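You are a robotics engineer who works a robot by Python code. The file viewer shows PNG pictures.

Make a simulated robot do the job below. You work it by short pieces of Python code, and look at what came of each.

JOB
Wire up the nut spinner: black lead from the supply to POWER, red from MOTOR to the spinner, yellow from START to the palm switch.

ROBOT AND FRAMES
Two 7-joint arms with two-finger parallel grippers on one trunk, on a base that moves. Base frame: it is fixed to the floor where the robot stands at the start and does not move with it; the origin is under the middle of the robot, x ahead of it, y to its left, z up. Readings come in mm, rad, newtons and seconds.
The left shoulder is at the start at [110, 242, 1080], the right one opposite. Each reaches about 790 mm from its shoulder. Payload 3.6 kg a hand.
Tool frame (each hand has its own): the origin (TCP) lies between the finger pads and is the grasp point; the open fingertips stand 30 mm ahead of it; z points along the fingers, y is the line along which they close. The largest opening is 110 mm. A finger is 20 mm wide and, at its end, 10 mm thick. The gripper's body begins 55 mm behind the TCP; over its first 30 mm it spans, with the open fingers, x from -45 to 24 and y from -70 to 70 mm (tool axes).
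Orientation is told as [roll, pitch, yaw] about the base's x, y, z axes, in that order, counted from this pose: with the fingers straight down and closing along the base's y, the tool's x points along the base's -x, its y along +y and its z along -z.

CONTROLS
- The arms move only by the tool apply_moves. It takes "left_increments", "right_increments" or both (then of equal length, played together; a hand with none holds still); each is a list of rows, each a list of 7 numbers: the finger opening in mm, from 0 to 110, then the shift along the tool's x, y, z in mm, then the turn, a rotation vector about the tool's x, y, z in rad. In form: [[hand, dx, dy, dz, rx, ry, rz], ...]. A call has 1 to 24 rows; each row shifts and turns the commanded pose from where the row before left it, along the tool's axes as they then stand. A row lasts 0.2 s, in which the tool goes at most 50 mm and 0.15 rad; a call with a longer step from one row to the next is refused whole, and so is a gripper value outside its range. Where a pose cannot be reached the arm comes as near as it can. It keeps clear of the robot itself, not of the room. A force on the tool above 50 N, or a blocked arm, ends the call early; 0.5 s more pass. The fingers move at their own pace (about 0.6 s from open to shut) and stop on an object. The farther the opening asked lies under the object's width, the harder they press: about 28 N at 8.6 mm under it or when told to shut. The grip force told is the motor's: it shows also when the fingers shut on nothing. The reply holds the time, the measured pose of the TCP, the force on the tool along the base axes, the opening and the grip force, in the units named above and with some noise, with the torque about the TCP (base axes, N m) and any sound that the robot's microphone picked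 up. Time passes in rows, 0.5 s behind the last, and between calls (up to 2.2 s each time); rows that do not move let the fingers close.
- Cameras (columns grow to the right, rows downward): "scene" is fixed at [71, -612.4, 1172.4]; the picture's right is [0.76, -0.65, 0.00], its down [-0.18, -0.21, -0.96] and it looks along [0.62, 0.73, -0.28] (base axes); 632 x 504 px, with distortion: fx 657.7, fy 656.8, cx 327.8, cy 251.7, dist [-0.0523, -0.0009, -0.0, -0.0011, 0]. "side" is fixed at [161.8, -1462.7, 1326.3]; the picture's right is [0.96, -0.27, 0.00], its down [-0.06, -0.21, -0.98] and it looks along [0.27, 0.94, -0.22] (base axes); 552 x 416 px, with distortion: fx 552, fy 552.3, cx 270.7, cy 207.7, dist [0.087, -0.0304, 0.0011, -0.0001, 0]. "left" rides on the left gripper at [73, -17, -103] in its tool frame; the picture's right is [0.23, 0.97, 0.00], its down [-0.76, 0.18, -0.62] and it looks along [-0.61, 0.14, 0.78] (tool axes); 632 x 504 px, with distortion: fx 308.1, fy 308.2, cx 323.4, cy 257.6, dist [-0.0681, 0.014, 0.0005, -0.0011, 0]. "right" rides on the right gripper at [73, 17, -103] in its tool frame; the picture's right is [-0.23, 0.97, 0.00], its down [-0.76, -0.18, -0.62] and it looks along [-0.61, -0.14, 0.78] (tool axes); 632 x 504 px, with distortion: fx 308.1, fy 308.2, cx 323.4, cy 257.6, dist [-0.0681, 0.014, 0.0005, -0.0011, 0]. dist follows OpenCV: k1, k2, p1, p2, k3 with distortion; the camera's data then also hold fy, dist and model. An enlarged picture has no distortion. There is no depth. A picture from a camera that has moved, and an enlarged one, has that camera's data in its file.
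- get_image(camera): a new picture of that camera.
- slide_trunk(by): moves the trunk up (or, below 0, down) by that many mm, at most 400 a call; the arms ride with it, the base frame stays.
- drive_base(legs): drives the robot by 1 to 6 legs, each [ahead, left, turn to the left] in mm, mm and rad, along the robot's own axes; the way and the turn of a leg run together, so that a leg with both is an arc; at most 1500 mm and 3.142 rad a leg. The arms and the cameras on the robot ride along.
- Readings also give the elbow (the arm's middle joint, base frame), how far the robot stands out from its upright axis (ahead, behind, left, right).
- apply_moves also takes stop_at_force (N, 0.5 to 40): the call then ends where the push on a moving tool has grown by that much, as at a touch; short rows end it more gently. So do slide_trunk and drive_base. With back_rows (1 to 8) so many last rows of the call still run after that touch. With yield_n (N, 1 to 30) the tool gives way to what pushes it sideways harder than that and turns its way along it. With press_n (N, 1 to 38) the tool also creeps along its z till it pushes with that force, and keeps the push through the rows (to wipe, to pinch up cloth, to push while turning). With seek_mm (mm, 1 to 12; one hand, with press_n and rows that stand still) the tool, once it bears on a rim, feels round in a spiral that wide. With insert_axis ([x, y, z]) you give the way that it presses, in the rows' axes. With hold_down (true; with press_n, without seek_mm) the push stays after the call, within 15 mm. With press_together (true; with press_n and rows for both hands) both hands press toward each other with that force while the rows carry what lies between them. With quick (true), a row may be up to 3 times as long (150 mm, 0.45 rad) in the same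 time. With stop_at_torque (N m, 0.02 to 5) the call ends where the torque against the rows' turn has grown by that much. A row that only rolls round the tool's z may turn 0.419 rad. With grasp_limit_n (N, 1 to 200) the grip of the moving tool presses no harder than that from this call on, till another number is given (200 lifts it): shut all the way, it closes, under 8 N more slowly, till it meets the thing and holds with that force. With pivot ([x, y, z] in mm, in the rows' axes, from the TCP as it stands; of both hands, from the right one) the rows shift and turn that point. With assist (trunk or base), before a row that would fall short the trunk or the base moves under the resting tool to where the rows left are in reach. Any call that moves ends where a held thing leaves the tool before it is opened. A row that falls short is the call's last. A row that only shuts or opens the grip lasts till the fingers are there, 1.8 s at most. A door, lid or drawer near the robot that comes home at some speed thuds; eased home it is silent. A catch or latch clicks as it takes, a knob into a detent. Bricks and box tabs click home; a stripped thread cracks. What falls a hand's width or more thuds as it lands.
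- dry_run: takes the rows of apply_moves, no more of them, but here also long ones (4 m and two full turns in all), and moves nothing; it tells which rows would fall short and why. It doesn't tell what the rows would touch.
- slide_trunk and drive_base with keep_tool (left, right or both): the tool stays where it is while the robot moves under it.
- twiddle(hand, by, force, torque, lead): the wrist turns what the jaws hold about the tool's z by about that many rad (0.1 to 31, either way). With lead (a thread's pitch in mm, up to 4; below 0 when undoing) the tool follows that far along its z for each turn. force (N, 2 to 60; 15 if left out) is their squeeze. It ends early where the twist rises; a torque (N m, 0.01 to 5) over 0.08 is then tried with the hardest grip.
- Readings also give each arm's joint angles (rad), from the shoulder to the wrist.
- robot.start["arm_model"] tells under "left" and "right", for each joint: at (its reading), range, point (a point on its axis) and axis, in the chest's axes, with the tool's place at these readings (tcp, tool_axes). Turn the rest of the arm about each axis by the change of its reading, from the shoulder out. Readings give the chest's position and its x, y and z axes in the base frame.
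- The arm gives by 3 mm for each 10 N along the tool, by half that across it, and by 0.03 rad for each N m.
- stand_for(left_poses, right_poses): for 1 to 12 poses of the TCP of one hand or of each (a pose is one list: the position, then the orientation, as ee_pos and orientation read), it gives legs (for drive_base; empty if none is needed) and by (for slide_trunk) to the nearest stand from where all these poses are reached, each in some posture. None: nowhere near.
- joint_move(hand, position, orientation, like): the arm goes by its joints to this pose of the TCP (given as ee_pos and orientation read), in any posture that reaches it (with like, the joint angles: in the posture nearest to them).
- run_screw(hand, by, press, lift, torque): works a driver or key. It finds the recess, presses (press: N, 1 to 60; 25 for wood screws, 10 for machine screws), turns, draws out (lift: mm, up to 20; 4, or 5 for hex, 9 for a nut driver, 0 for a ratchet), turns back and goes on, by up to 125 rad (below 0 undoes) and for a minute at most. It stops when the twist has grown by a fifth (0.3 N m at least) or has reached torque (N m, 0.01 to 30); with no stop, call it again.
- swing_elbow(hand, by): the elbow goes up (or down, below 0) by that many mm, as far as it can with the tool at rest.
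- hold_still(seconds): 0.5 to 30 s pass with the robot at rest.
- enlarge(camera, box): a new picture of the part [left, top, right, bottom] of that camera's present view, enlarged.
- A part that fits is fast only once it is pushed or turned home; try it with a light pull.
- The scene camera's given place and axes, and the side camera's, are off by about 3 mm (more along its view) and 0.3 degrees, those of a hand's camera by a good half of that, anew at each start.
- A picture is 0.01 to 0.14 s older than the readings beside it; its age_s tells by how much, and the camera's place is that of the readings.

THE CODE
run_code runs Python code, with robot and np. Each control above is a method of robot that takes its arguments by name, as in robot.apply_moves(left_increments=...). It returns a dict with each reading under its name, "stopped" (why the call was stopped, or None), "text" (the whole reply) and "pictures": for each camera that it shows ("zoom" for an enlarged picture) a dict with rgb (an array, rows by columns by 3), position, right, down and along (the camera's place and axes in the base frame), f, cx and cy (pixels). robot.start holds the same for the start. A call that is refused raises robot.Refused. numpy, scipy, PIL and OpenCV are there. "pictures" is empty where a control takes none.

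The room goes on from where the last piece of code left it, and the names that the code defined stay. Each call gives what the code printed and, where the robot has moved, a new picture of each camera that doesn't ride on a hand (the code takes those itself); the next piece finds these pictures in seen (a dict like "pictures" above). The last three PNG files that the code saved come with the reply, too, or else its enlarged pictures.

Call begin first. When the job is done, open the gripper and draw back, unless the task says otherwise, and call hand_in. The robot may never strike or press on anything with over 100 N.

Request:
begin()

```text
The code runs in /workdir/runs/start0.
time: 0.0
left_ee_pos: [461.7, 177.7, 1091.2]
left_orientation: [-0.001, 0.0, 0.0]
left_ft_force: [0.6, -0.2, -0.2]
left_torque: [0.02, -0.04, 0.01]
left_width: 110.1
left_grasp_force: 0.0
left_joint angles: [2.463, 0.716, -1.717, 1.847, 2.829, -2.112, 1.857]
left_elbow: [317.6, 425.3, 1226.5]
right_ee_pos: [380.4, -157.2, 1115.3]
right_orientation: [0.001, 0.002, 0.001]
right_ft_force: [-0.6, -0.1, 0.0]
right_torque: [0.01, -0.01, -0.01]
right_width: 110.1
right_grasp_force: 0.1
right_joint angles: [2.482, 0.728, -1.525, 2.051, -1.672, 2.185, -2.512]
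right_elbow: [308.1, -428.4, 1235.0]
trunk travel left (down, up): [-198.0, 565.0]
robot x, y, heading: [-0.5, -1.9, -0.002]
stands out: [516.0, 271.0, 491.0, 490.0]
chest position: [92.0, -0.2, 1086.9]
chest axes: [[0.9673, 0.0, -0.2537], [0.0, 1.0, 0.0], [0.2537, 0.0, 0.9673]]
at 0 s; pictures: scene, side
```

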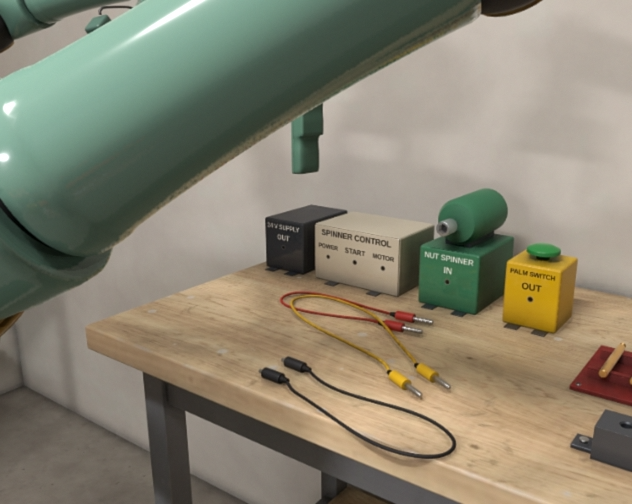

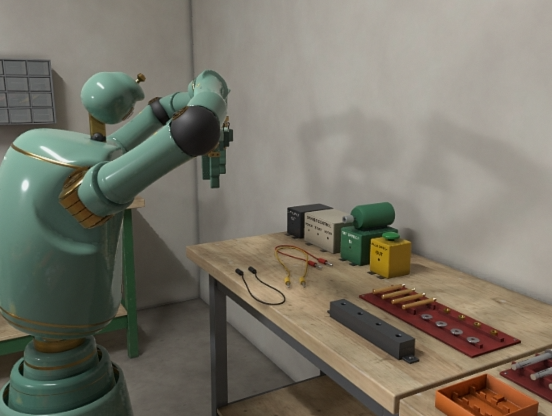

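```python
from PIL import Image
import json
def save(p,name):
    Image.fromarray(p['rgb']).save(name)
print(robot.start.keys())
print(robot.start['arm_model'])
l=robot.get_image(camera='left'); r=robot.get_image(camera='right')
print(l['text'])
for k,v in l['pictures'].items(): print(k,{a:b for a,b in v.items() if a!='rgb'})
save(l['pictures']['left'],'l.png'); save(r['pictures']['right'],'r.png')
z=robot.enlarge(camera='scene',box=[240,170,600,460]); save(z['pictures']['zoom'],'z.png')
print({a:b for a,b in z['pictures']['zoom'].items() if a!='rgb'}, z['pictures']['zoom']['rgb'].shape)
```

```text
dict_keys(['stopped', 'text', 'time', 'left_ee_pos', 'left_orientation', 'left_ft_force', 'left_torque', 'left_width', 'left_grasp_force', 'left_joint angles', 'left_elbow', 'right_ee_pos', 'right_orientation', 'right_ft_force', 'right_torque', 'right_width', 'right_grasp_force', 'right_joint angles', 'right_elbow', 'trunk travel left (down, up)', 'robot x, y, heading', 'stands out', 'chest position', 'chest axes', 'pictures', 'arm_model'])
{'left': {'at': [2.46301, 0.71628, -1.71688, 1.84638, 2.82883, -2.11237, 1.85703], 'range': [[-1.15192, 2.96706], [-0.40143, 2.56563], [-2.56563, 2.56563], [0.03491, 2.51327], [-2.86234, 2.86234], [-2.86234, 2.86234], [-3.00197, 3.00197]], 'point': [[19.3, 173.7, 0.1], [19.3, 241.7, 0.1], [63.6, 303.2, 55.1], [182.1, 424.8, 195.5], [233.8, 354.7, 237.3], [306.7, 179.1, 284.2], [320.7, 179.0, 231.0]], 'axis': [[0.0, -1.0, 0.0], [-0.7788, 0.0, 0.6273], [-0.4731, -0.6566, -0.5874], [0.7106, 0.1097, -0.695], [-0.3724, 0.8967, -0.2392], [-0.9308, 0.2439, 0.2723], [-0.2544, 0.0003, 0.9671]], 'slides': [False, False, False, False, False, False, False], 'tcp': [355.1, 179.0, 100.4], 'tool_axes': [[-0.9671, -0.0008, -0.2544], [-0.0008, 1.0, -0.0005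], [0.2544, -0.0003, -0.9671]]}, 'right': {'at': [2.48203, 0.72815, -1.52489, 2.05006, -1.67185, 2.1848, -2.5117], 'range': [[-1.15192, 2.96706], [-0.40143, 2.56563], [-2.56563, 2.56563], [0.03491, 2.51327], [-2.86234, 2.86234], [-2.86234, 2.86234], [-3.00197, 3.00197]], 'point': [[19.3, -173.7, 0.1], [19.3, -241.7, 0.1], [62.1, -304.0, 55.4], [172.7, -427.6, 200.4], [200.4, -345.5, 243.3], [223.5, -155.8, 286.2], [237.4, -155.8, 233.0]], 'axis': [[0.0, -1.0, 0.0], [0.7907, 0.0, -0.6122], [0.457, -0.6654, 0.5902], [-0.8085, -0.0343, 0.5874], [0.1181, 0.9685, 0.2191], [-0.3669, 0.6998, -0.6129], [0.2532, 0.0002, -0.9674]], 'slides': [False, False, False, False, False, False, False], 'tcp': [271.6, -155.8, 102.4], 'tool_axes': [[-0.9674, -0.0001, -0.2532], [-0.0001, 1.0, 0.0001], [0.2532, 0.0002, -0.9674]]}}
taken
left {'position': array([ 387.9,  162.9, 1194.6]), 'right': array([-2.278e-01,  9.738e-01, -3.000e-04]), 'down': array([0.7612, 0.1783, 0.6236]), 'along': array([ 0.6073,  0.1418, -0.7817]), 'f': 308.1, 'cx': 323.4, 'cy': 257.6, 'fy': 308.2, 'dist': array([-0.0681,  0.014 ,  0.0005, -0.0011,  0.    ]), 'model': 'radial', 'age_s': 0.021}
{'position': array([  71. , -612.4, 1172.4]), 'right': array([ 0.7602, -0.6497,  0.    ]), 'down': array([-0.183 , -0.2141, -0.9595]), 'along': array([ 0.6234,  0.7294, -0.2817]), 'f': 1125.6, 'cx': 154.5, 'cy': 141.5, 'age_s': 0.046} (504, 632, 3)
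at 0 s; pictures: l.png, r.png, z.png
```

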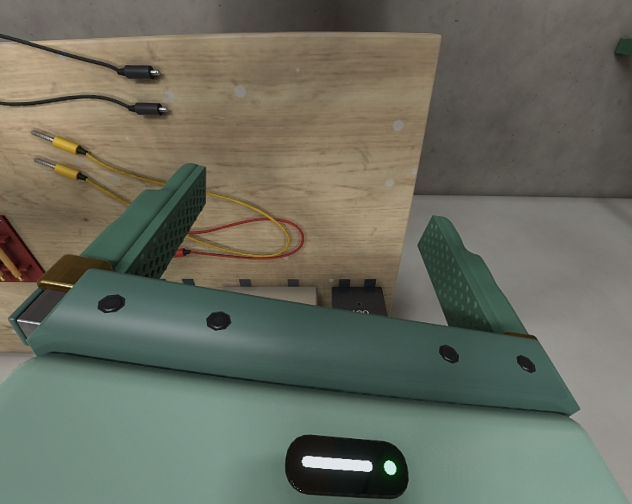

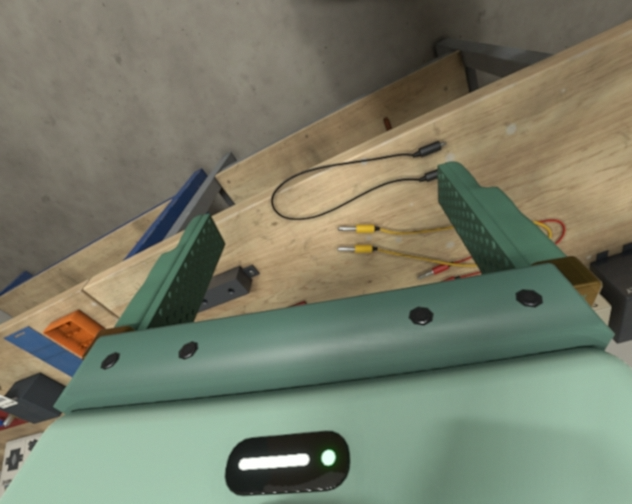

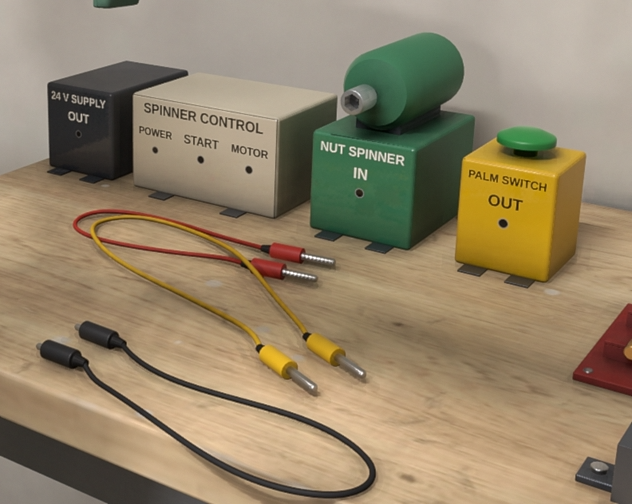

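```python
import cv2
from scipy.spatial.transform import Rotation as Rot
np.set_printoptions(precision=2,suppress=True,linewidth=150)
def ray(p,u,v):
    f=p['f']; fy=p.get('fy',f)
    if 'dist' in p and p['dist'] is not None:
        K=np.array([[f,0,p['cx']],[0,fy,p['cy']],[0,0,1.]])
        x,y=cv2.undistortPointsIter(np.array([[[u,v]]],float),K,np.array(p['dist'],float),None,None,(3,100,1e-9))[0,0]
    else: x,y=(u-p['cx'])/f,(v-p['cy'])/fy
    d=np.array(p['right'])*x+np.array(p['down'])*y+np.array(p['along'])
    return np.array(p['position'],float),d/np.linalg.norm(d)
def proj(p,X):
    X=np.array(X,float)-p['position']
    c=np.array([X@p['right'],X@p['down'],X@p['along']])
    f=p['f']; fy=p.get('fy',f)
    K=np.array([[f,0,p['cx']],[0,fy,p['cy']],[0,0,1.]])
    d=np.array(p['dist'],float) if 'dist' in p else np.zeros(5)
    return cv2.projectPoints(c[None],np.zeros(3),np.zeros(3),K,d)[0][0,0]
def tri(*obs):
    A=np.zeros((3,3));b=np.zeros(3);rs=[]
    for p,u,v in obs:
        o,d=ray(p,u,v);M=np.eye(3)-np.outer(d,d);A+=M;b+=M@o;rs.append((o,M))
    X=np.linalg.solve(A,b)
    return X,np.array([np.linalg.norm(M@(X-o)) for o,M in rs])
def onz(p,u,v,z):
    o,d=ray(p,u,v);return o+d*(z-o[2])/d[2]
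def zoom(cam,box,name):
    p=robot.enlarge(camera=cam,box=box)['pictures']['zoom'];save(p,name);return p
L0=l['pictures']['left'];R0=r['pictures']['right'];Z0=z['pictures']['zoom']
S1=zoom('side',[225,195,425,325],'a.png')
Z1=zoom('scene',[255,195,435,330],'b.png')
Z2=zoom('scene',[405,220,585,355],'c.png')
```

```text
at 0 s; pictures: a.png, b.png, c.png
```

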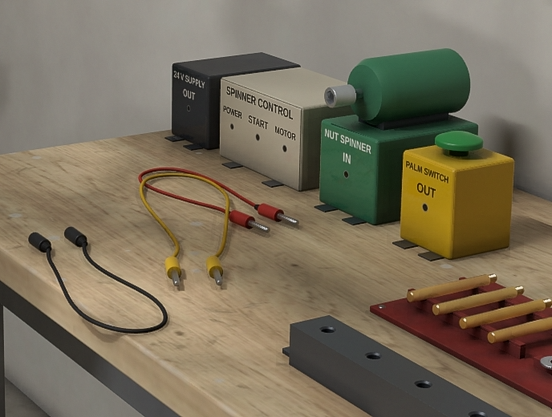

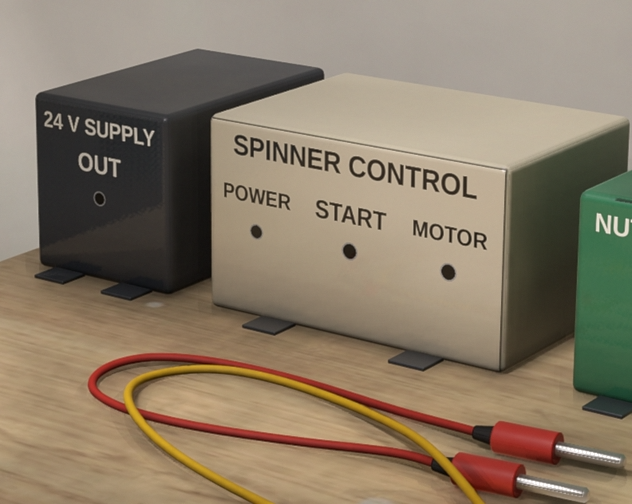

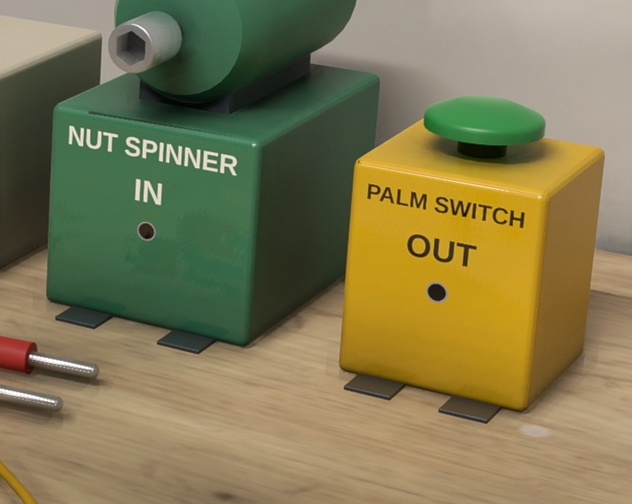

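```python
s={'sup':((Z1,99.5,199),(S1,188.5,108)),'pow':((Z1,256.7,232),(S1,232,126.5)),'sta':((Z1,349.5,251.5),(S1,257.5,137)),'mot':((Z1,448,272),(S1,284.5,148.5)),'spn':((Z2,146.5,231),(S1,346,174)),'pal':((Z2,436.5,292.5),(S1,425.5,207.5))}
for k,v in s.items(): print(k,*tri(*v))
print('plugs')
print('y1',*tri((Z0,278,362),(S1,174,268),(R0,365,229),(L0,67,145)))
print('y2',*tri((Z0,325,348),(S1,215,268),(R0,365,248),(L0,67,171)))
print('k1',*tri((Z0,60,354),(S1,39,242),(R0,429,149),(L0,139,72)))
print('k2',*tri((Z0,96,334),(S1,75,236),(L0,149,109)))
print('r1',*tri((Z0,268,268),(S1,241,219)))
print('r2',*tri((Z0,288,254),(S1,269,211)))
print('corner',*tri((Z1,500,371),(S1,303,190)))
print('corner',*tri((Z1,507,168),(S1,303,110)))
print('corner',*tri((Z2,526,411),(S1,451,259)))
print('corner',*tri((Z2,247,346),(S1,376,224)))
print('button',*tri((Z2,484,110),(S1,459,138)))
print('spinner nose',*tri((Z2,132,47),(S1,331,97)))
```

```text
sup [742.5  295.03 851.68] [1.76 1.76]
pow [765.62 199.2  851.25] [1.4 1.4]
sta [778.15 146.63 851.28] [1.41 1.41]
mot [790.93  94.11 851.02] [1.15 1.15]
spn [817.3  -16.68 850.98] [1.12 1.12]
pal [ 848.4  -140.85  849.93] [0.83 0.83]
plugs
y1 [ 586.02 -134.5   808.5 ] [3.92 3.01 2.36 3.95]
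y2 [ 624.53 -142.28  808.42] [4.93 2.55 4.18 3.52]
k1 [477.82 -29.93 810.27] [3.74 2.34 3.09 3.17]
k2 [517.51 -20.87 810.57] [2.71 1.65 3.19]
r1 [696.33 -23.63 814.48] [0.51 0.51]
r2 [731.29 -13.36 815.67] [1.7 1.7]
corner [806.04  73.79 805.88] [2.05 2.05]
corner [802.43  70.24 902.16] [0.1 0.1]
corner [ 858.49 -179.38  808.06] [0.9 0.9]
corner [832.51 -62.31 807.78] [1.64 1.64]
button [ 887.04 -131.33  916.88] [0.32 0.32]
spinner nose [795.32 -21.33 938.25] [1.19 1.19]
at 0 s; pictures: none, as the robot has not moved
```

```python
RZ=np.diag([-1.,1,-1])
def o2R(o): return Rot.from_euler('xyz',o).as_matrix()@RZ
def R2o(R): return Rot.from_matrix(R@RZ).as_euler('xyz')
def HR(head,tilt,roll=0): return o2R(np.radians([roll,-tilt,head]))
ST=dict(robot.start)
def upd(r):
    for k,v in r.items():
        if k not in('pictures',): ST[k]=v
    return r
def pose(h): return np.array(ST[h+'_ee_pos'],float),o2R(ST[h+'_orientation'])
def show(h):
    p,R=pose(h)
    print(h,'t',ST['time'],'p',p,'rpy',np.degrees(ST[h+'_orientation']),'F',ST[h+'_ft_force'],'T',ST[h+'_torque'],'w',ST[h+'_width'],'g',ST[h+'_grasp_force'],'stop',ST['stopped'])
def mkrows(p0,R0_,p1,R1,w,step=40,astep=0.12,nmin=1):
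    rv=Rot.from_matrix(R0_.T@R1).as_rotvec()
    n=int(max(nmin,np.ceil(np.linalg.norm(p1-p0)/step),np.ceil(np.linalg.norm(rv)/astep)))
    rows=[];R=R0_.copy()
    for i in range(n):
        d=R.T@((p1-p0)/n); rows.append([float(w),*map(float,d),*map(float,rv/n)]); R=R@Rot.from_rotvec(rv/n).as_matrix()
    return rows
W={'left':110,'right':110}
def go(h,p=None,R=None,w=None,step=40,astep=0.12,nmin=1,quiet=False,**kw):
    p0,R0_=pose(h)
    p=p0 if p is None else np.array(p,float); R=R0_ if R is None else R
    if w is not None: W[h]=w
    rows=mkrows(p0,R0_,p,R,W[h],step,astep,nmin)
    for i in range(0,len(rows),24):
        r=upd(robot.apply_moves(**{h+'_increments':rows[i:i+24]},**kw))
        if r['stopped']: print('STOP',r['text']);break
    if not quiet: show(h)
    return r
def dry(h,*targets):
    p0,R0_=pose(h);rows=[]
    for p,R in targets:
        rows+=mkrows(p0,R0_,np.array(p,float),R,W[h],150,0.4);p0,R0_=np.array(p,float),R
    r=robot.dry_run(**{h+'_increments':rows});print(len(rows),r['text']);return r
def pic(c,name=None):
    p=robot.get_image(camera=c)['pictures'][c]
    if name: save(p,name)
    return p
def P6(p,R): return [*map(float,p),*map(float,R2o(R))]
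print('table corner',onz(seen['scene'] if 'seen' in globals() and 'scene' in seen else robot.start['pictures']['scene'],87,328,803))
sc=robot.start['pictures']['scene']
print(onz(sc,500,485,803), onz(L0,440,35,803), onz(L0,50,37,803))
print(dry('left',([480,-30,900],HR(100,30)),([480,-30,830],HR(100,30))))
dry('left',([700,285,875],HR(13.6,30)))
dry('right',([480,-30,900],HR(100,30)),([480,-30,830],HR(100,30)))
dry('right',([810,-150,875],HR(13.6,30)))
```

```text
table corner [372.76 272.58 803.  ]
[ 518.71 -329.09  803.  ] [369.68 285.8  803.  ] [ 461.8  -123.37  803.  ]
6 left hand would fall short: row 5, 6 (row 5: joint 5, 7 at its end (1 is at the shoulder); short by 57.0 mm and 0.367 rad; another posture of the arm reaches the last pose; with assist the robot looks for a place from which the rows are in reach)
{'stopped': None, 'text': 'left hand would fall short: row 5, 6 (row 5: joint 5, 7 at its end (1 is at the shoulder); short by 57.0 mm and 0.367 rad; another posture of the arm reaches the last pose; with assist the robot looks for a place from which the rows are in reach)', 'left hand would fall short': 'row 5, 6 (row 5: joint 5, 7 at its end (1 is at the shoulder); short by 57.0 mm and 0.367 rad; another posture of the arm reaches the last pose; with assist the robot looks for a place from which the rows are in reach)', 'pictures': {}}
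3 every row is in reach
6 right hand would fall short: row 3, 4, 5, 6 (row 3: joint 7 at its end (1 is at the shoulder); short by 27.0 mm and 0.192 rad; another posture of the arm reaches the last pose; with assist the robot looks for a place from which the rows are in reach)
4 right hand would fall short: row 4 (row 4: joint 7 at its end (1 is at the shoulder); short by 66.0 mm and 0.087 rad; the last pose is in reach with the trunk moved by -150.0 mm; with assist the robot looks for a place from which the rows are in reach)
at 0 s; pictures: scene, side
```

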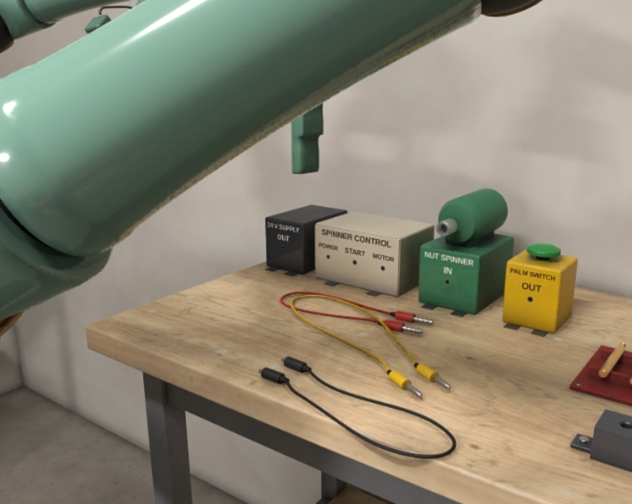

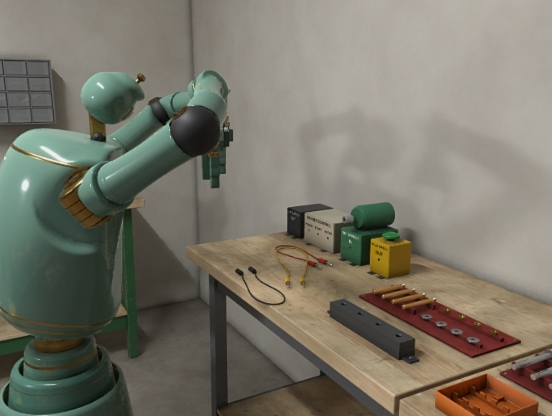

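```python
AM=robot.start['arm_model']
def fk(h,q,cp=None,ca=None,pts=False):
    m=AM[h];cp=np.array(ST['chest position']) if cp is None else cp; C=np.array(ST['chest axes']).T if ca is None else ca
    R=np.eye(3);t=np.zeros(3);P=[]
    for i in range(7):
        a=np.array(m['axis'][i]);a=a/np.linalg.norm(a);pt=np.array(m['point'][i])
        P.append(cp+C@(R@pt+t))
        Ri=Rot.from_rotvec(a*(q[i]-m['at'][i])).as_matrix()
        t=R@(pt-Ri@pt)+t;R=R@Ri
    p=cp+C@(R@np.array(m['tcp'])+t);RR=C@R@np.array(m['tool_axes']).T
    return (p,RR,np.array(P)) if pts else (p,RR)
print(fk('left',ST['left_joint angles'],pts=True))
go('left',[600,180,1000],HR(13.6,30))
print(ST['left_joint angles'],ST['left_elbow'],fk('left',ST['left_joint angles']),ST['chest position'])
L1=pic('left','l.png')
```

```text
(array([ 460.76,  178.63, 1093.79]), array([[-1., -0.,  0.],
       [-0.,  1., -0.],
       [-0., -0., -1.]]), array([[ 110.69,  173.5 , 1082.1 ],
       [ 110.69,  241.5 , 1082.1 ],
       [ 167.51,  302.98, 1124.07],
       [ 317.79,  424.53, 1229.83],
       [ 378.36,  354.37, 1257.1 ],
       [ 460.65,  178.7 , 1283.86],
       [ 460.68,  178.61, 1228.85]]))
left t 1.5 p [ 600.8  181.4 1002.1] rpy [  0.17 -29.68  13.58] F [0.5, 0.6, -0.1] T [0.0, 0.03, -0.06] w 110.1 g 0.0 stop None
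[2.15, 0.651, -1.712, 1.81, 1.873, -1.777, 1.958] [365.4, 407.0, 1160.0] (array([ 601.27,  180.23, 1004.  ]), array([[-0.84, -0.24,  0.48],
       [-0.21,  0.97,  0.12],
       [-0.5 ,  0.  , -0.87]])) [92.0, -0.2, 1086.9]
at 2 s; pictures: scene, side, l.png
```

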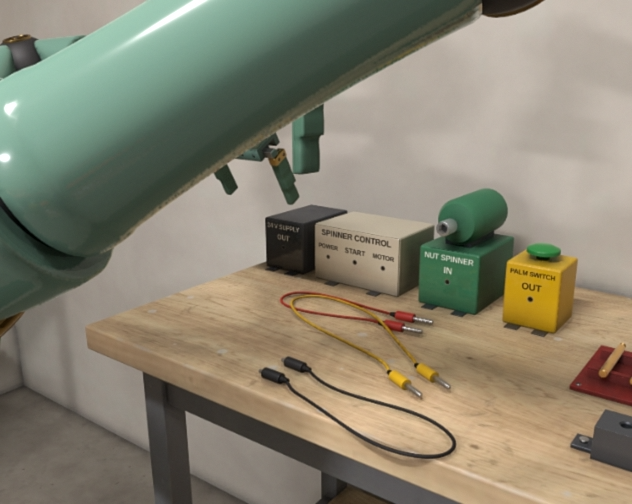

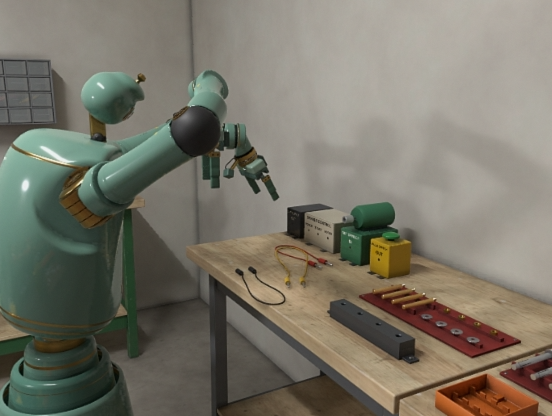

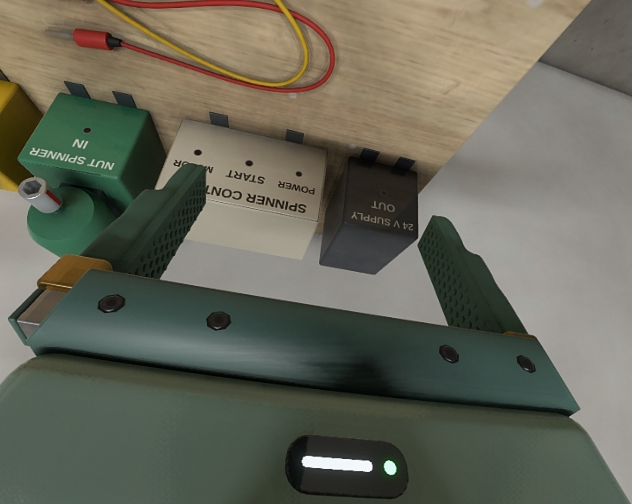

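```python
G1=zoom('side',[200,110,320,210],'a.png')
L1a=zoom('left',[170,110,430,260],'b.png')
L1b=zoom('left',[0,10,240,250],'c.png')
p,R=pose('left')
for q in [(0,0,0),(0,-55,30),(-45,0,-55),(-45,0,-85),(24,0,-55),(73,-17,-103)]: print(q,proj(G1,p+R@np.array(q)))
```

```text
(0, 0, 0) [282.96 329.95]
(0, -55, 30) [336.62 375.26]
(-45, 0, -55) [296.7  236.21]
(-45, 0, -85) [279.12 202.77]
(24, 0, -55) [225.57 288.11]
(73, -17, -103) [153.74 275.39]
at 2 s; pictures: a.png, b.png, c.png
```

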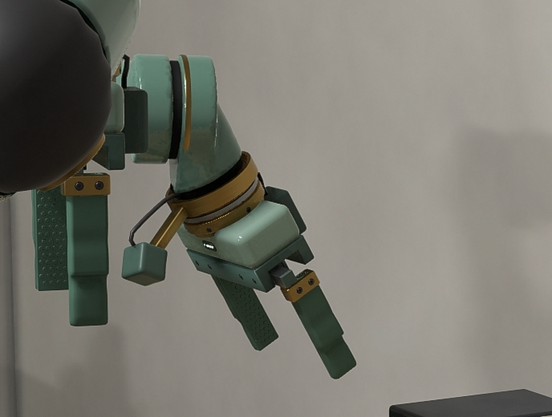

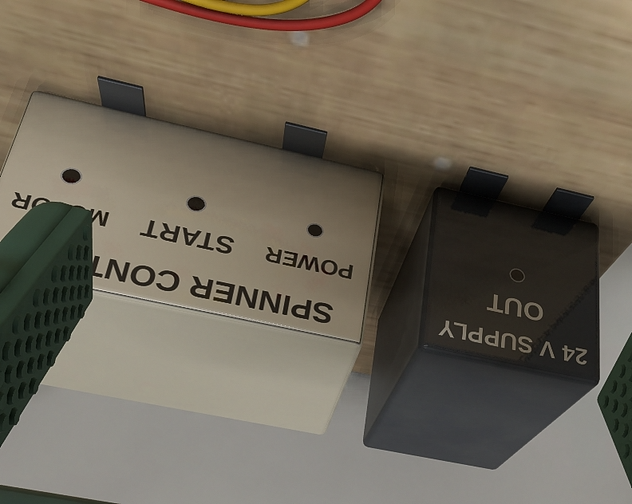

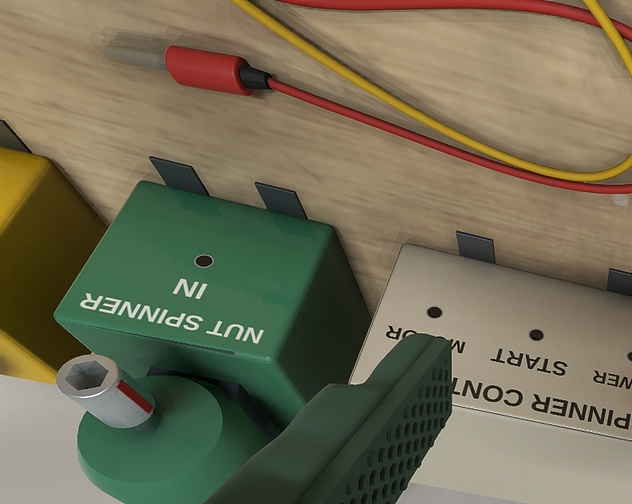

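```python
s2={'sup':(L1a,517,275),'pow':(L1a,315,230.5),'sta':(L1a,196,204),'mot':(L1a,71.5,176),'spn':(L1b,204,261)}
for k in s2: print(k,*tri(s[k][0],s2[k]),*tri(*s[k],s2[k]))
print('nose',*tri((Z2,132,47),(S1,331,97),(L1b,87,375)))
print('ctrl corner bottom',*tri((Z1,500,371),(L1a,33,92)), *tri((Z1,213,305),(L1a,383,172)))
from scipy.optimize import least_squares
def fkfast(h,q,cp,C):
    m=AM[h];R=np.eye(3);t=np.zeros(3);P=[];A=[]
    for i in range(7):
        a=np.array(m['axis'][i]);a=a/np.linalg.norm(a);pt=np.array(m['point'][i])
        P.append(R@pt+t);A.append(R@a)
        th=q[i]-m['at'][i];K=np.array([[0,-a[2],a[1]],[a[2],0,-a[0]],[-a[1],a[0],0]])
        Ri=np.eye(3)+np.sin(th)*K+(1-np.cos(th))*K@K
        t=R@(pt-Ri@pt)+t;R=R@Ri
    p=R@np.array(m['tcp'])+t;RR=R@np.array(m['tool_axes']).T
    P=np.array(P);A=np.array(A)
    J=np.vstack([C@np.cross(A,p-P).T/200,C@A.T])
    return cp+C@p,C@RR,J,cp+P@C.T
def ik(h,p,R,q0,cp,C,it=60):
    rg=np.array(AM[h]['range']);q=np.array(q0,float);mid=rg.mean(1);hw=(rg[:,1]-rg[:,0])/2
    for i in range(it):
        pp,RR,J,P=fkfast(h,q,cp,C)
        e=np.r_[(p-pp)/200,Rot.from_matrix(R@RR.T).as_rotvec()]
        Jp=J.T@np.linalg.inv(J@J.T+1e-3*np.eye(6))
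        g=-((q-mid)/hw)**5*0.3 if i<it-10 else np.zeros(7)
        dq=Jp@e+(np.eye(7)-Jp@J)@g
        dq*=min(1,0.4/ (np.abs(dq).max()+1e-9))
        q=np.clip(q+dq,rg[:,0],rg[:,1])
    return q,np.linalg.norm(e),np.min(np.minimum(q-rg[:,0],rg[:,1]-q)),P[3]
def chest(dx=0,dy=0,yaw=0):
    Rz=Rot.from_euler('z',yaw,degrees=True).as_matrix()
    C=np.array(robot.start['chest axes']).T
    return Rz@np.array(robot.start['chest position'])+[dx,dy,0],Rz@C
rng=np.random.default_rng(0)
def paths(h,poses,cp,C,n=14):
    rg=np.array(AM[h]['range']);out=[]
    for k in range(n):
        q0=rng.uniform(rg[:,0],rg[:,1]);q0[:4]=np.array(AM[h]['at'][:4])+rng.normal(0,.3,4)
        q,e,m,el=ik(h,np.array(poses[0][0],float),poses[0][1],q0,cp,C)
        if e>0.01: continue
        qs=[q];ms=[m];ok=True;els=[el]
        for (pa,Ra),(pb,Rb) in zip(poses[:-1],poses[1:]):
            rv=Rot.from_matrix(Ra.T@Rb).as_rotvec()
            for t in np.linspace(0,1,6)[1:]:
                q,e,m,el=ik(h,np.array(pa)*(1-t)+np.array(pb)*t,Ra@Rot.from_rotvec(rv*t).as_matrix(),q,cp,C,it=18)
                ms.append(m)
                if e>0.01: ok=False
            qs.append(q);els.append(el)
        if ok and not any(np.abs(o[1][0]-qs[0]).max()<0.4 for o in out): out.append((min(ms),qs,els))
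    out.sort(key=lambda o:-o[0])
    for o in out[:3]: print('  margin %.2f'%o[0],*o[1],'elb',*o[2])
    return out
for h,b in [('left',(0,0,0)),('left',(80,0,13.6)),('right',(0,0,0)),('right',(40,200,13.6))]:
    print(h,b);paths(h,[([480,-30,830],HR(103,25)),([715,290,875],HR(13.6,25))],*chest(*b))
```

```text
sup [749.3  307.56 844.22] [2.44 2.44] [745.74 304.28 848.1 ] [2.95 2.79 3.26]
pow [772.73 209.84 844.12] [2.28 2.28] [769.55 208.26 847.37] [2.87 2.62 3.08]
sta [784.88 155.78 844.43] [2.18 2.18] [782.05 154.92 847.43] [2.77 2.73 3.08]
mot [797.26 102.03 844.57] [2.27 2.27] [794.8  101.72 847.19] [2.69 2.58 3.13]
spn [823.54 -10.46 844.65] [2.29 2.29] [821.33 -10.05 847.06] [2.68 2.76 3.27]
nose [798.53 -16.05 934.99] [2.19 2.99 3.57]
ctrl corner bottom [805.05  74.64 801.91] [2.09 2.09] [766.59 237.2  800.72] [2.63 2.63]
left (0, 0, 0)
  margin 0.19 [ 1.92 -0.21 -1.99  1.2  -1.97  2.01 -0.66] [ 1.98  0.59 -1.97  1.2  -2.03  1.22 -2.55] elb [ 409.8   149.58 1099.38] [ 382.9   394.03 1111.27]
left (80, 0, 13.6)
right (0, 0, 0)
right (40, 200, 13.6)
  margin 0.29 [ 1.2   1.59 -1.24  2.22  2.13 -1.27 -0.69] [ 1.62  0.26 -1.35  1.28  1.49 -1.71  1.52] elb [ 301.14 -307.14 1076.4 ] [ 512.1    10.77 1025.67]
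at 2 s; pictures: none, as the robot has not moved
```

```python
go('left',[640,120,900],HR(13.6,35))
upd(robot.hold_still(seconds=0.5))
L2=pic('left','l.png')
L2a=zoom('left',[170,110,430,260],'b.png')
print(ST['left_joint angles'],ST['left_elbow'],ST['stands out'])
sd=robot.start['pictures']['side']
for x in (0,100,150,200,250,300):
    print(x,[proj(sd,(x,0,z)) for z in (600,700,800)])
```

```text
left t 3.0 p [638.2 119.2 899.9] rpy [  0.   -35.07  13.58] F [0.1, 0.3, 0.2] T [-0.01, 0.0, -0.02] w 110.1 g 0.1 stop None
[1.922, 0.44, -1.773, 1.663, 1.504, -1.627, 2.056] [404.0, 349.8, 1102.1] [678.0, 271.0, 415.0, 490.0]
0 [array([ 60.75, 362.19]), array([ 58.04, 326.85]), array([ 55.13, 290.64])]
100 [array([100.78, 356.61]), array([ 98.65, 321.97]), array([ 96.36, 286.49])]
150 [array([120.12, 353.95]), array([118.26, 319.63]), array([116.26, 284.5 ])]
200 [array([139.05, 351.36]), array([137.44, 317.36]), array([135.71, 282.57])]
250 [array([157.58, 348.85]), array([156.21, 315.16]), array([154.74, 280.69])]
300 [array([175.73, 346.41]), array([174.59, 313.02]), array([173.37, 278.86])]
at 3 s; pictures: scene, side, l.png, b.png
```

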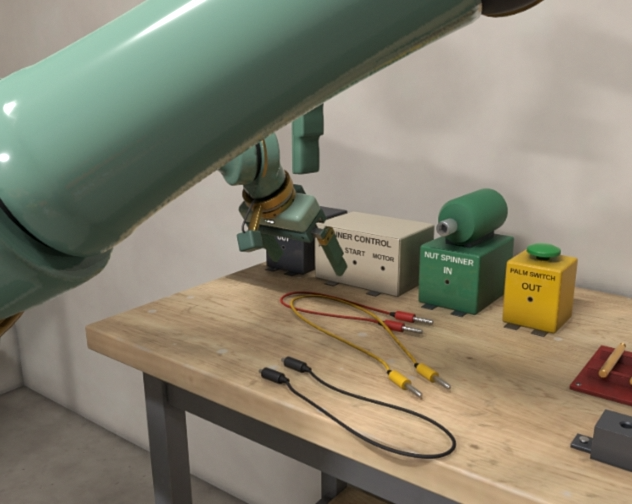

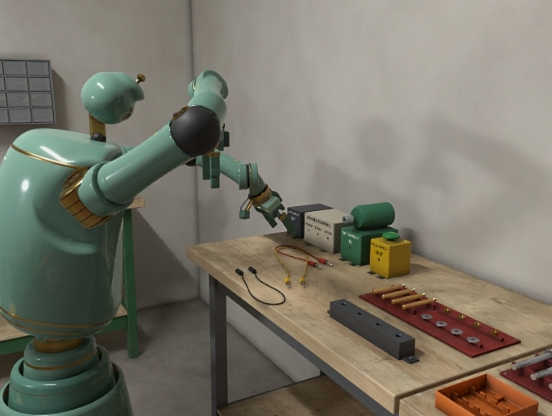

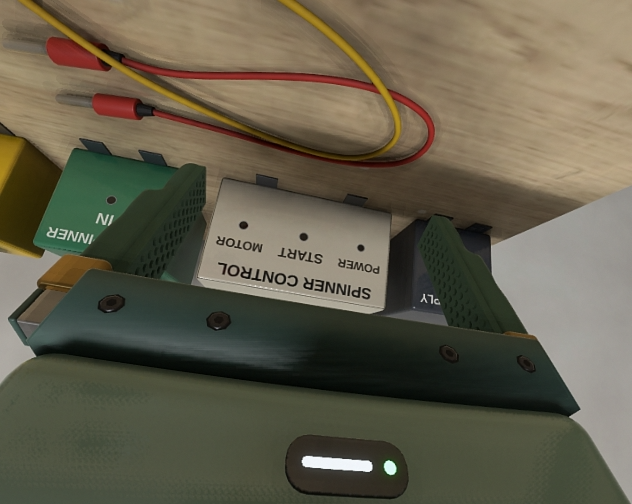

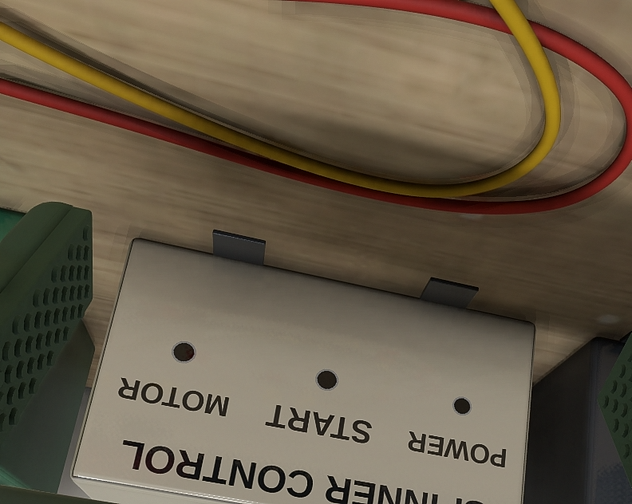

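```python
SOCK={'sup':np.array([749.3,307.5,844.2]),'pow':np.array([772.7,209.8,844.1]),'sta':np.array([784.9,155.8,844.4]),'mot':np.array([797.3,102,844.6]),'spn':np.array([823.5,-10.5,844.6]),'pal':np.array([854,-135,844.])}
def zat(cam,X,full=None,half=53,name=None):
    full=full or pic(cam)
    u,v=proj(full,X);H,Wd=full['rgb'].shape[:2];hh=half*H/Wd
    if not(0<u<Wd and 0<v<H): return None
    u=np.clip(u,half,Wd-half);v=np.clip(v,hh,H-hh)
    p=robot.enlarge(camera=cam,box=[int(u-half),int(v-hh),int(u+half),int(v+hh)])['pictures']['zoom']
    if name: save(p,name)
    return p
def hole(p,X,rad=4.0):
    # fit of the metal ring / dark disc: gradient-based ellipse search with the known plane
    g=cv2.GaussianBlur(p['rgb'].astype(np.float32).max(2),(0,0),1.0)
    n=np.array([np.cos(np.radians(13.6)),np.sin(np.radians(13.6)),0]);e1=np.array([-n[1],n[0],0]);e2=np.array([0,0,1.])
    c=proj(p,X);a=proj(p,X+e1)-c;b=proj(p,X+e2)-c
    th=np.linspace(0,2*np.pi,48,endpoint=False);D=np.outer(np.cos(th),a)+np.outer(np.sin(th),b)
    from scipy.ndimage import map_coordinates as mc
    def score(cs,r):
        o=cs[:,None]+D[None]*(r+0.35);i=cs[:,None]+D[None]*(r-0.35)
        d=mc(g,[o[...,1],o[...,0]],order=1,mode='nearest')-mc(g,[i[...,1],i[...,0]],order=1,mode='nearest')
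        return (np.sign(d)*np.sqrt(np.abs(d))).mean(1)
    best=None
    gx=np.arange(-11,11.01,0.3);G=np.array(np.meshgrid(gx,gx)).reshape(2,-1).T
    cs=c+G[:,:1]*a+G[:,1:]*b
    for r in (3.0,3.3,3.6,3.9):
        sc_=score(cs,r);i=sc_.argmax()
        if best is None or sc_[i]>best[0]: best=(sc_[i],cs[i],r)
    gx=np.arange(-.4,.41,0.04);G=np.array(np.meshgrid(gx,gx)).reshape(2,-1).T
    cs=best[1]+G[:,:1]*a+G[:,1:]*b
    for r in np.arange(best[2]-.3,best[2]+.31,.1):
        sc_=score(cs,r);i=sc_.argmax()
        if sc_[i]>best[0]: best=(sc_[i],cs[i],r)
    return best
OBS=[]
def survey(cam,keys,name='m.png'):
    full=pic(cam);tiles=[]
    for k in keys:
        p=zat(cam,SOCK[k],full)
        if p is None: continue
        sc_,c,r=hole(p,SOCK[k])
        im=p['rgb'].copy();cv2.drawMarker(im,tuple(int(round(x)) for x in c),(255,0,255),cv2.MARKER_CROSS,8,1)
        im=cv2.copyMakeBorder(im,80,80,80,80,0);x,y=int(c[0])+80,int(c[1])+80
        t=im[max(0,y-75):y+75,max(0,x-75):x+75]; t=cv2.resize(t,(150,150));cv2.putText(t,k,(2,12),0,.45,(255,255,0));tiles.append(t)
        print(cam,k,'score %.1f r %.2f'%(sc_,r),c-proj(p,SOCK[k]))
        if sc_>2.5: OBS.append((cam,k,{a:b for a,b in p.items() if a!='rgb'},c,ST['time']))
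    return np.hstack(tiles+[np.zeros((150,150,3),np.uint8)]*(6-len(tiles)))
T=[survey('left',['pow','sta','mot','spn'])]
go('left',[660,260,930],HR(-15,30));upd(robot.hold_still(seconds=0.5))
T.append(survey('left',['sup','pow','sta','mot']));pic('left','l.png')
go('left',[660,240,905],HR(35,35));upd(robot.hold_still(seconds=0.5))
T.append(survey('left',['sup','pow','sta','mot']));pic('left','l2.png')
Image.fromarray(np.vstack(T)).save('m.png')
```

```text
left pow score 9.3 r 3.30 [  8.24 -13.34]
left sta score 9.2 r 3.80 [  6.45 -14.97]
left mot score 9.4 r 3.80 [  4.62 -16.2 ]
left spn score 9.3 r 3.70 [  1.31 -16.71]
left t 5.4 p [661.1 260.8 927.4] rpy [ -0.06 -30.25 -14.95] F [0.6, -0.6, 0.5] T [0.0, -0.02, 0.0] w 110.1 g 0.0 stop None
left sup score 8.5 r 3.30 [ -3.43 -18.49]
left pow score 9.4 r 3.30 [-10.2  -18.79]
left sta score 9.6 r 3.80 [ -9.43 -17.73]
left mot score 2.5 r 3.60 [43.07 23.67]
left t 8.0 p [659.9 240.3 906.6] rpy [  0.   -34.95  35.07] F [-0.8, -0.9, 0.6] T [-0.02, 0.01, 0.0] w 110.1 g 0.0 stop None
left sup score 7.6 r 3.20 [21.96  1.74]
left pow score 3.5 r 2.80 [18.41 -5.7 ]
left sta score 9.1 r 3.70 [22.16 -0.85]
at 8 s; pictures: scene, side, l.png, l2.png, m.png
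```

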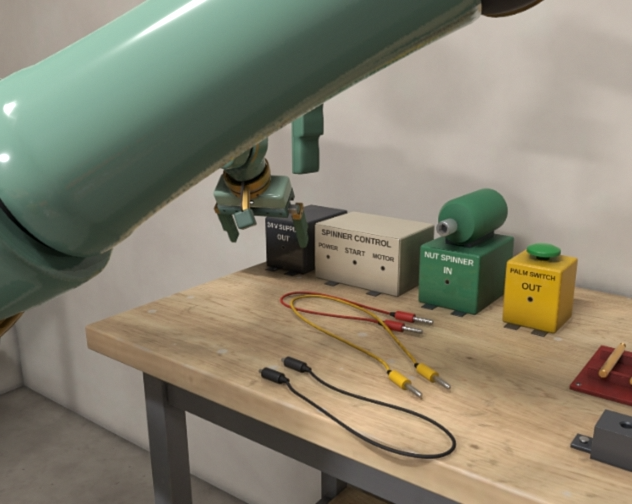

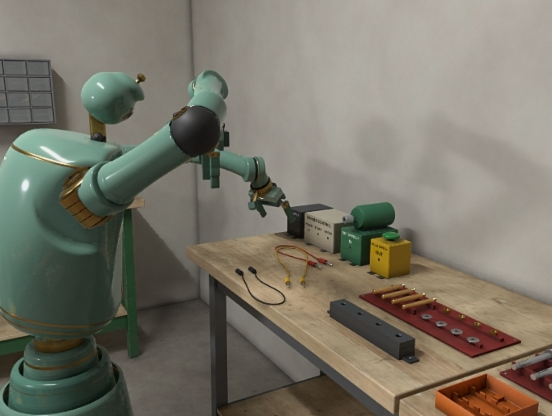

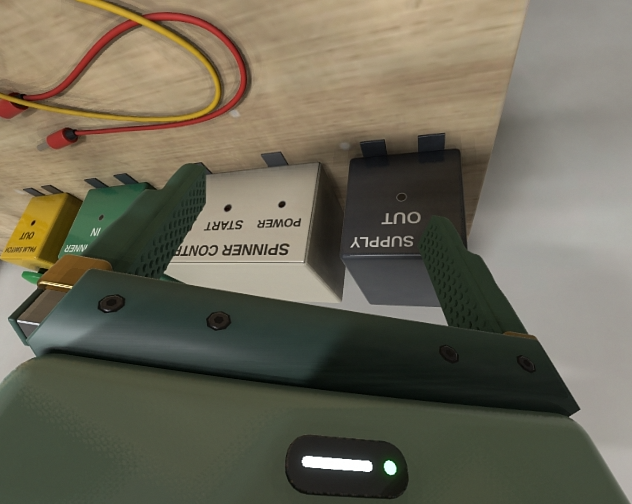

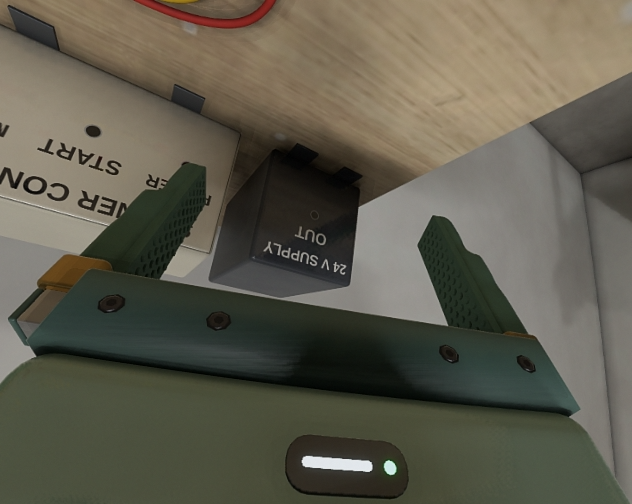

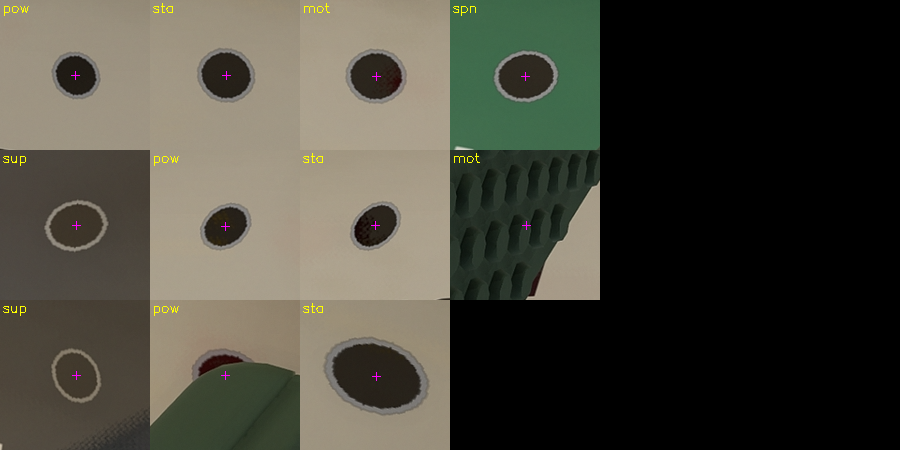

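```python
OBS=[o for o in OBS if not((o[1]=='mot' and 5<o[4]<7) or (o[1]=='pow' and o[4]>7.5))]
print(len(OBS))
import inspect
def survey(cam,keys,thr=6):
    full=pic(cam);tiles=[]
    for k in keys:
        p=zat(cam,SOCK[k],full)
        if p is None: continue
        sc_,c,r=hole(p,SOCK[k])
        im=p['rgb'].copy();cv2.drawMarker(im,tuple(int(round(x)) for x in c),(255,0,255),cv2.MARKER_CROSS,8,1)
        im=cv2.copyMakeBorder(im,80,80,80,80,0);x,y=int(c[0])+80,int(c[1])+80
        t=im[max(0,y-75):y+75,max(0,x-75):x+75]; t=cv2.resize(t,(150,150));cv2.putText(t,k,(2,12),0,.45,(255,255,0));tiles.append(t)
        print(cam,k,'score %.1f r %.2f'%(sc_,r),c-proj(p,SOCK[k]))
        if sc_>thr: OBS.append((cam,k,{a:b for a,b in p.items() if a!='rgb'},c,ST['time']))
    return np.hstack(tiles+[np.zeros((150,150,3),np.uint8)]*(6-len(tiles)))
K6=list(SOCK)
go('left',[660,20,930],HR(0,30));upd(robot.hold_still(seconds=0.5))
T=[survey('left',K6)];L3=pic('left','l.png')
go('left',[500,300,1050],HR(0,20));upd(robot.hold_still(seconds=0.5))
T.append(survey('left',K6))
T.append(survey('scene',K6,3));T.append(survey('side',K6,3))
Image.fromarray(np.vstack(T)).save('m.png')
dry('right',([620,-100,950],HR(13.6,30)))
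dry('right',([620,0,930],HR(25,30)))
print(ST['right_joint angles'])
```

```text
9
left t 10.1 p [661.6  18.  928.9] rpy [  0.17 -29.97   0.23] F [1.0, 0.2, 0.3] T [-0.02, 0.0, 0.0] w 110.1 g 0.0 stop None
left sup score 11.1 r 3.20 [ 16.06 -18.3 ]
left pow score 8.1 r 3.30 [ 10.82 -20.07]
left sta score 1.9 r 3.80 [-44.34  24.24]
left mot score 6.9 r 3.80 [  2.56 -22.46]
left spn score 8.5 r 3.70 [ -1.89 -22.11]
left pal score 1.5 r 3.10 [ 43.05 -22.48]
left t 12.8 p [ 497.4  301.9 1050.6] rpy [ -0.06 -20.11  -0.52] F [-0.2, 0.1, -0.3] T [-0.01, 0.01, -0.01] w 110.1 g 0.0 stop None
left sup score 8.0 r 3.20 [ -4.48 -11.71]
left pow score 8.7 r 3.30 [ -5.27 -11.78]
left sta score 4.6 r 2.90 [  1.1  -10.25]
left mot score 1.7 r 2.70 [-30.65 -18.5 ]
left spn score 7.4 r 3.60 [-0.12 -8.76]
left pal score 8.2 r 3.80 [-9.96 -9.35]
scene sup score 7.3 r 3.00 [ 5.35 -6.21]
scene pow score 8.4 r 3.30 [ 4.02 -6.81]
scene sta score 8.7 r 3.70 [ 4.01 -6.94]
scene mot score 8.7 r 3.70 [ 4.08 -7.  ]
scene spn score 8.2 r 3.60 [ 3.45 -8.4 ]
scene pal score 9.2 r 3.70 [10.15 -8.48]
side sup score 3.2 r 2.70 [-3.77 -7.96]
side pow score 5.5 r 3.20 [-4.95 -8.35]
side sta score 5.6 r 3.70 [-4.74 -8.09]
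side mot score 5.8 r 3.70 [-4.81 -8.01]
side spn score 4.8 r 3.40 [-5.33 -8.53]
side pal score 6.5 r 3.70 [-5.25 -8.25]
2 every row is in reach
3 every row is in reach
[2.48, 0.73, -1.525, 2.051, -1.672, 2.185, -2.512]
at 13 s; pictures: scene, side, l.png, m.png
```

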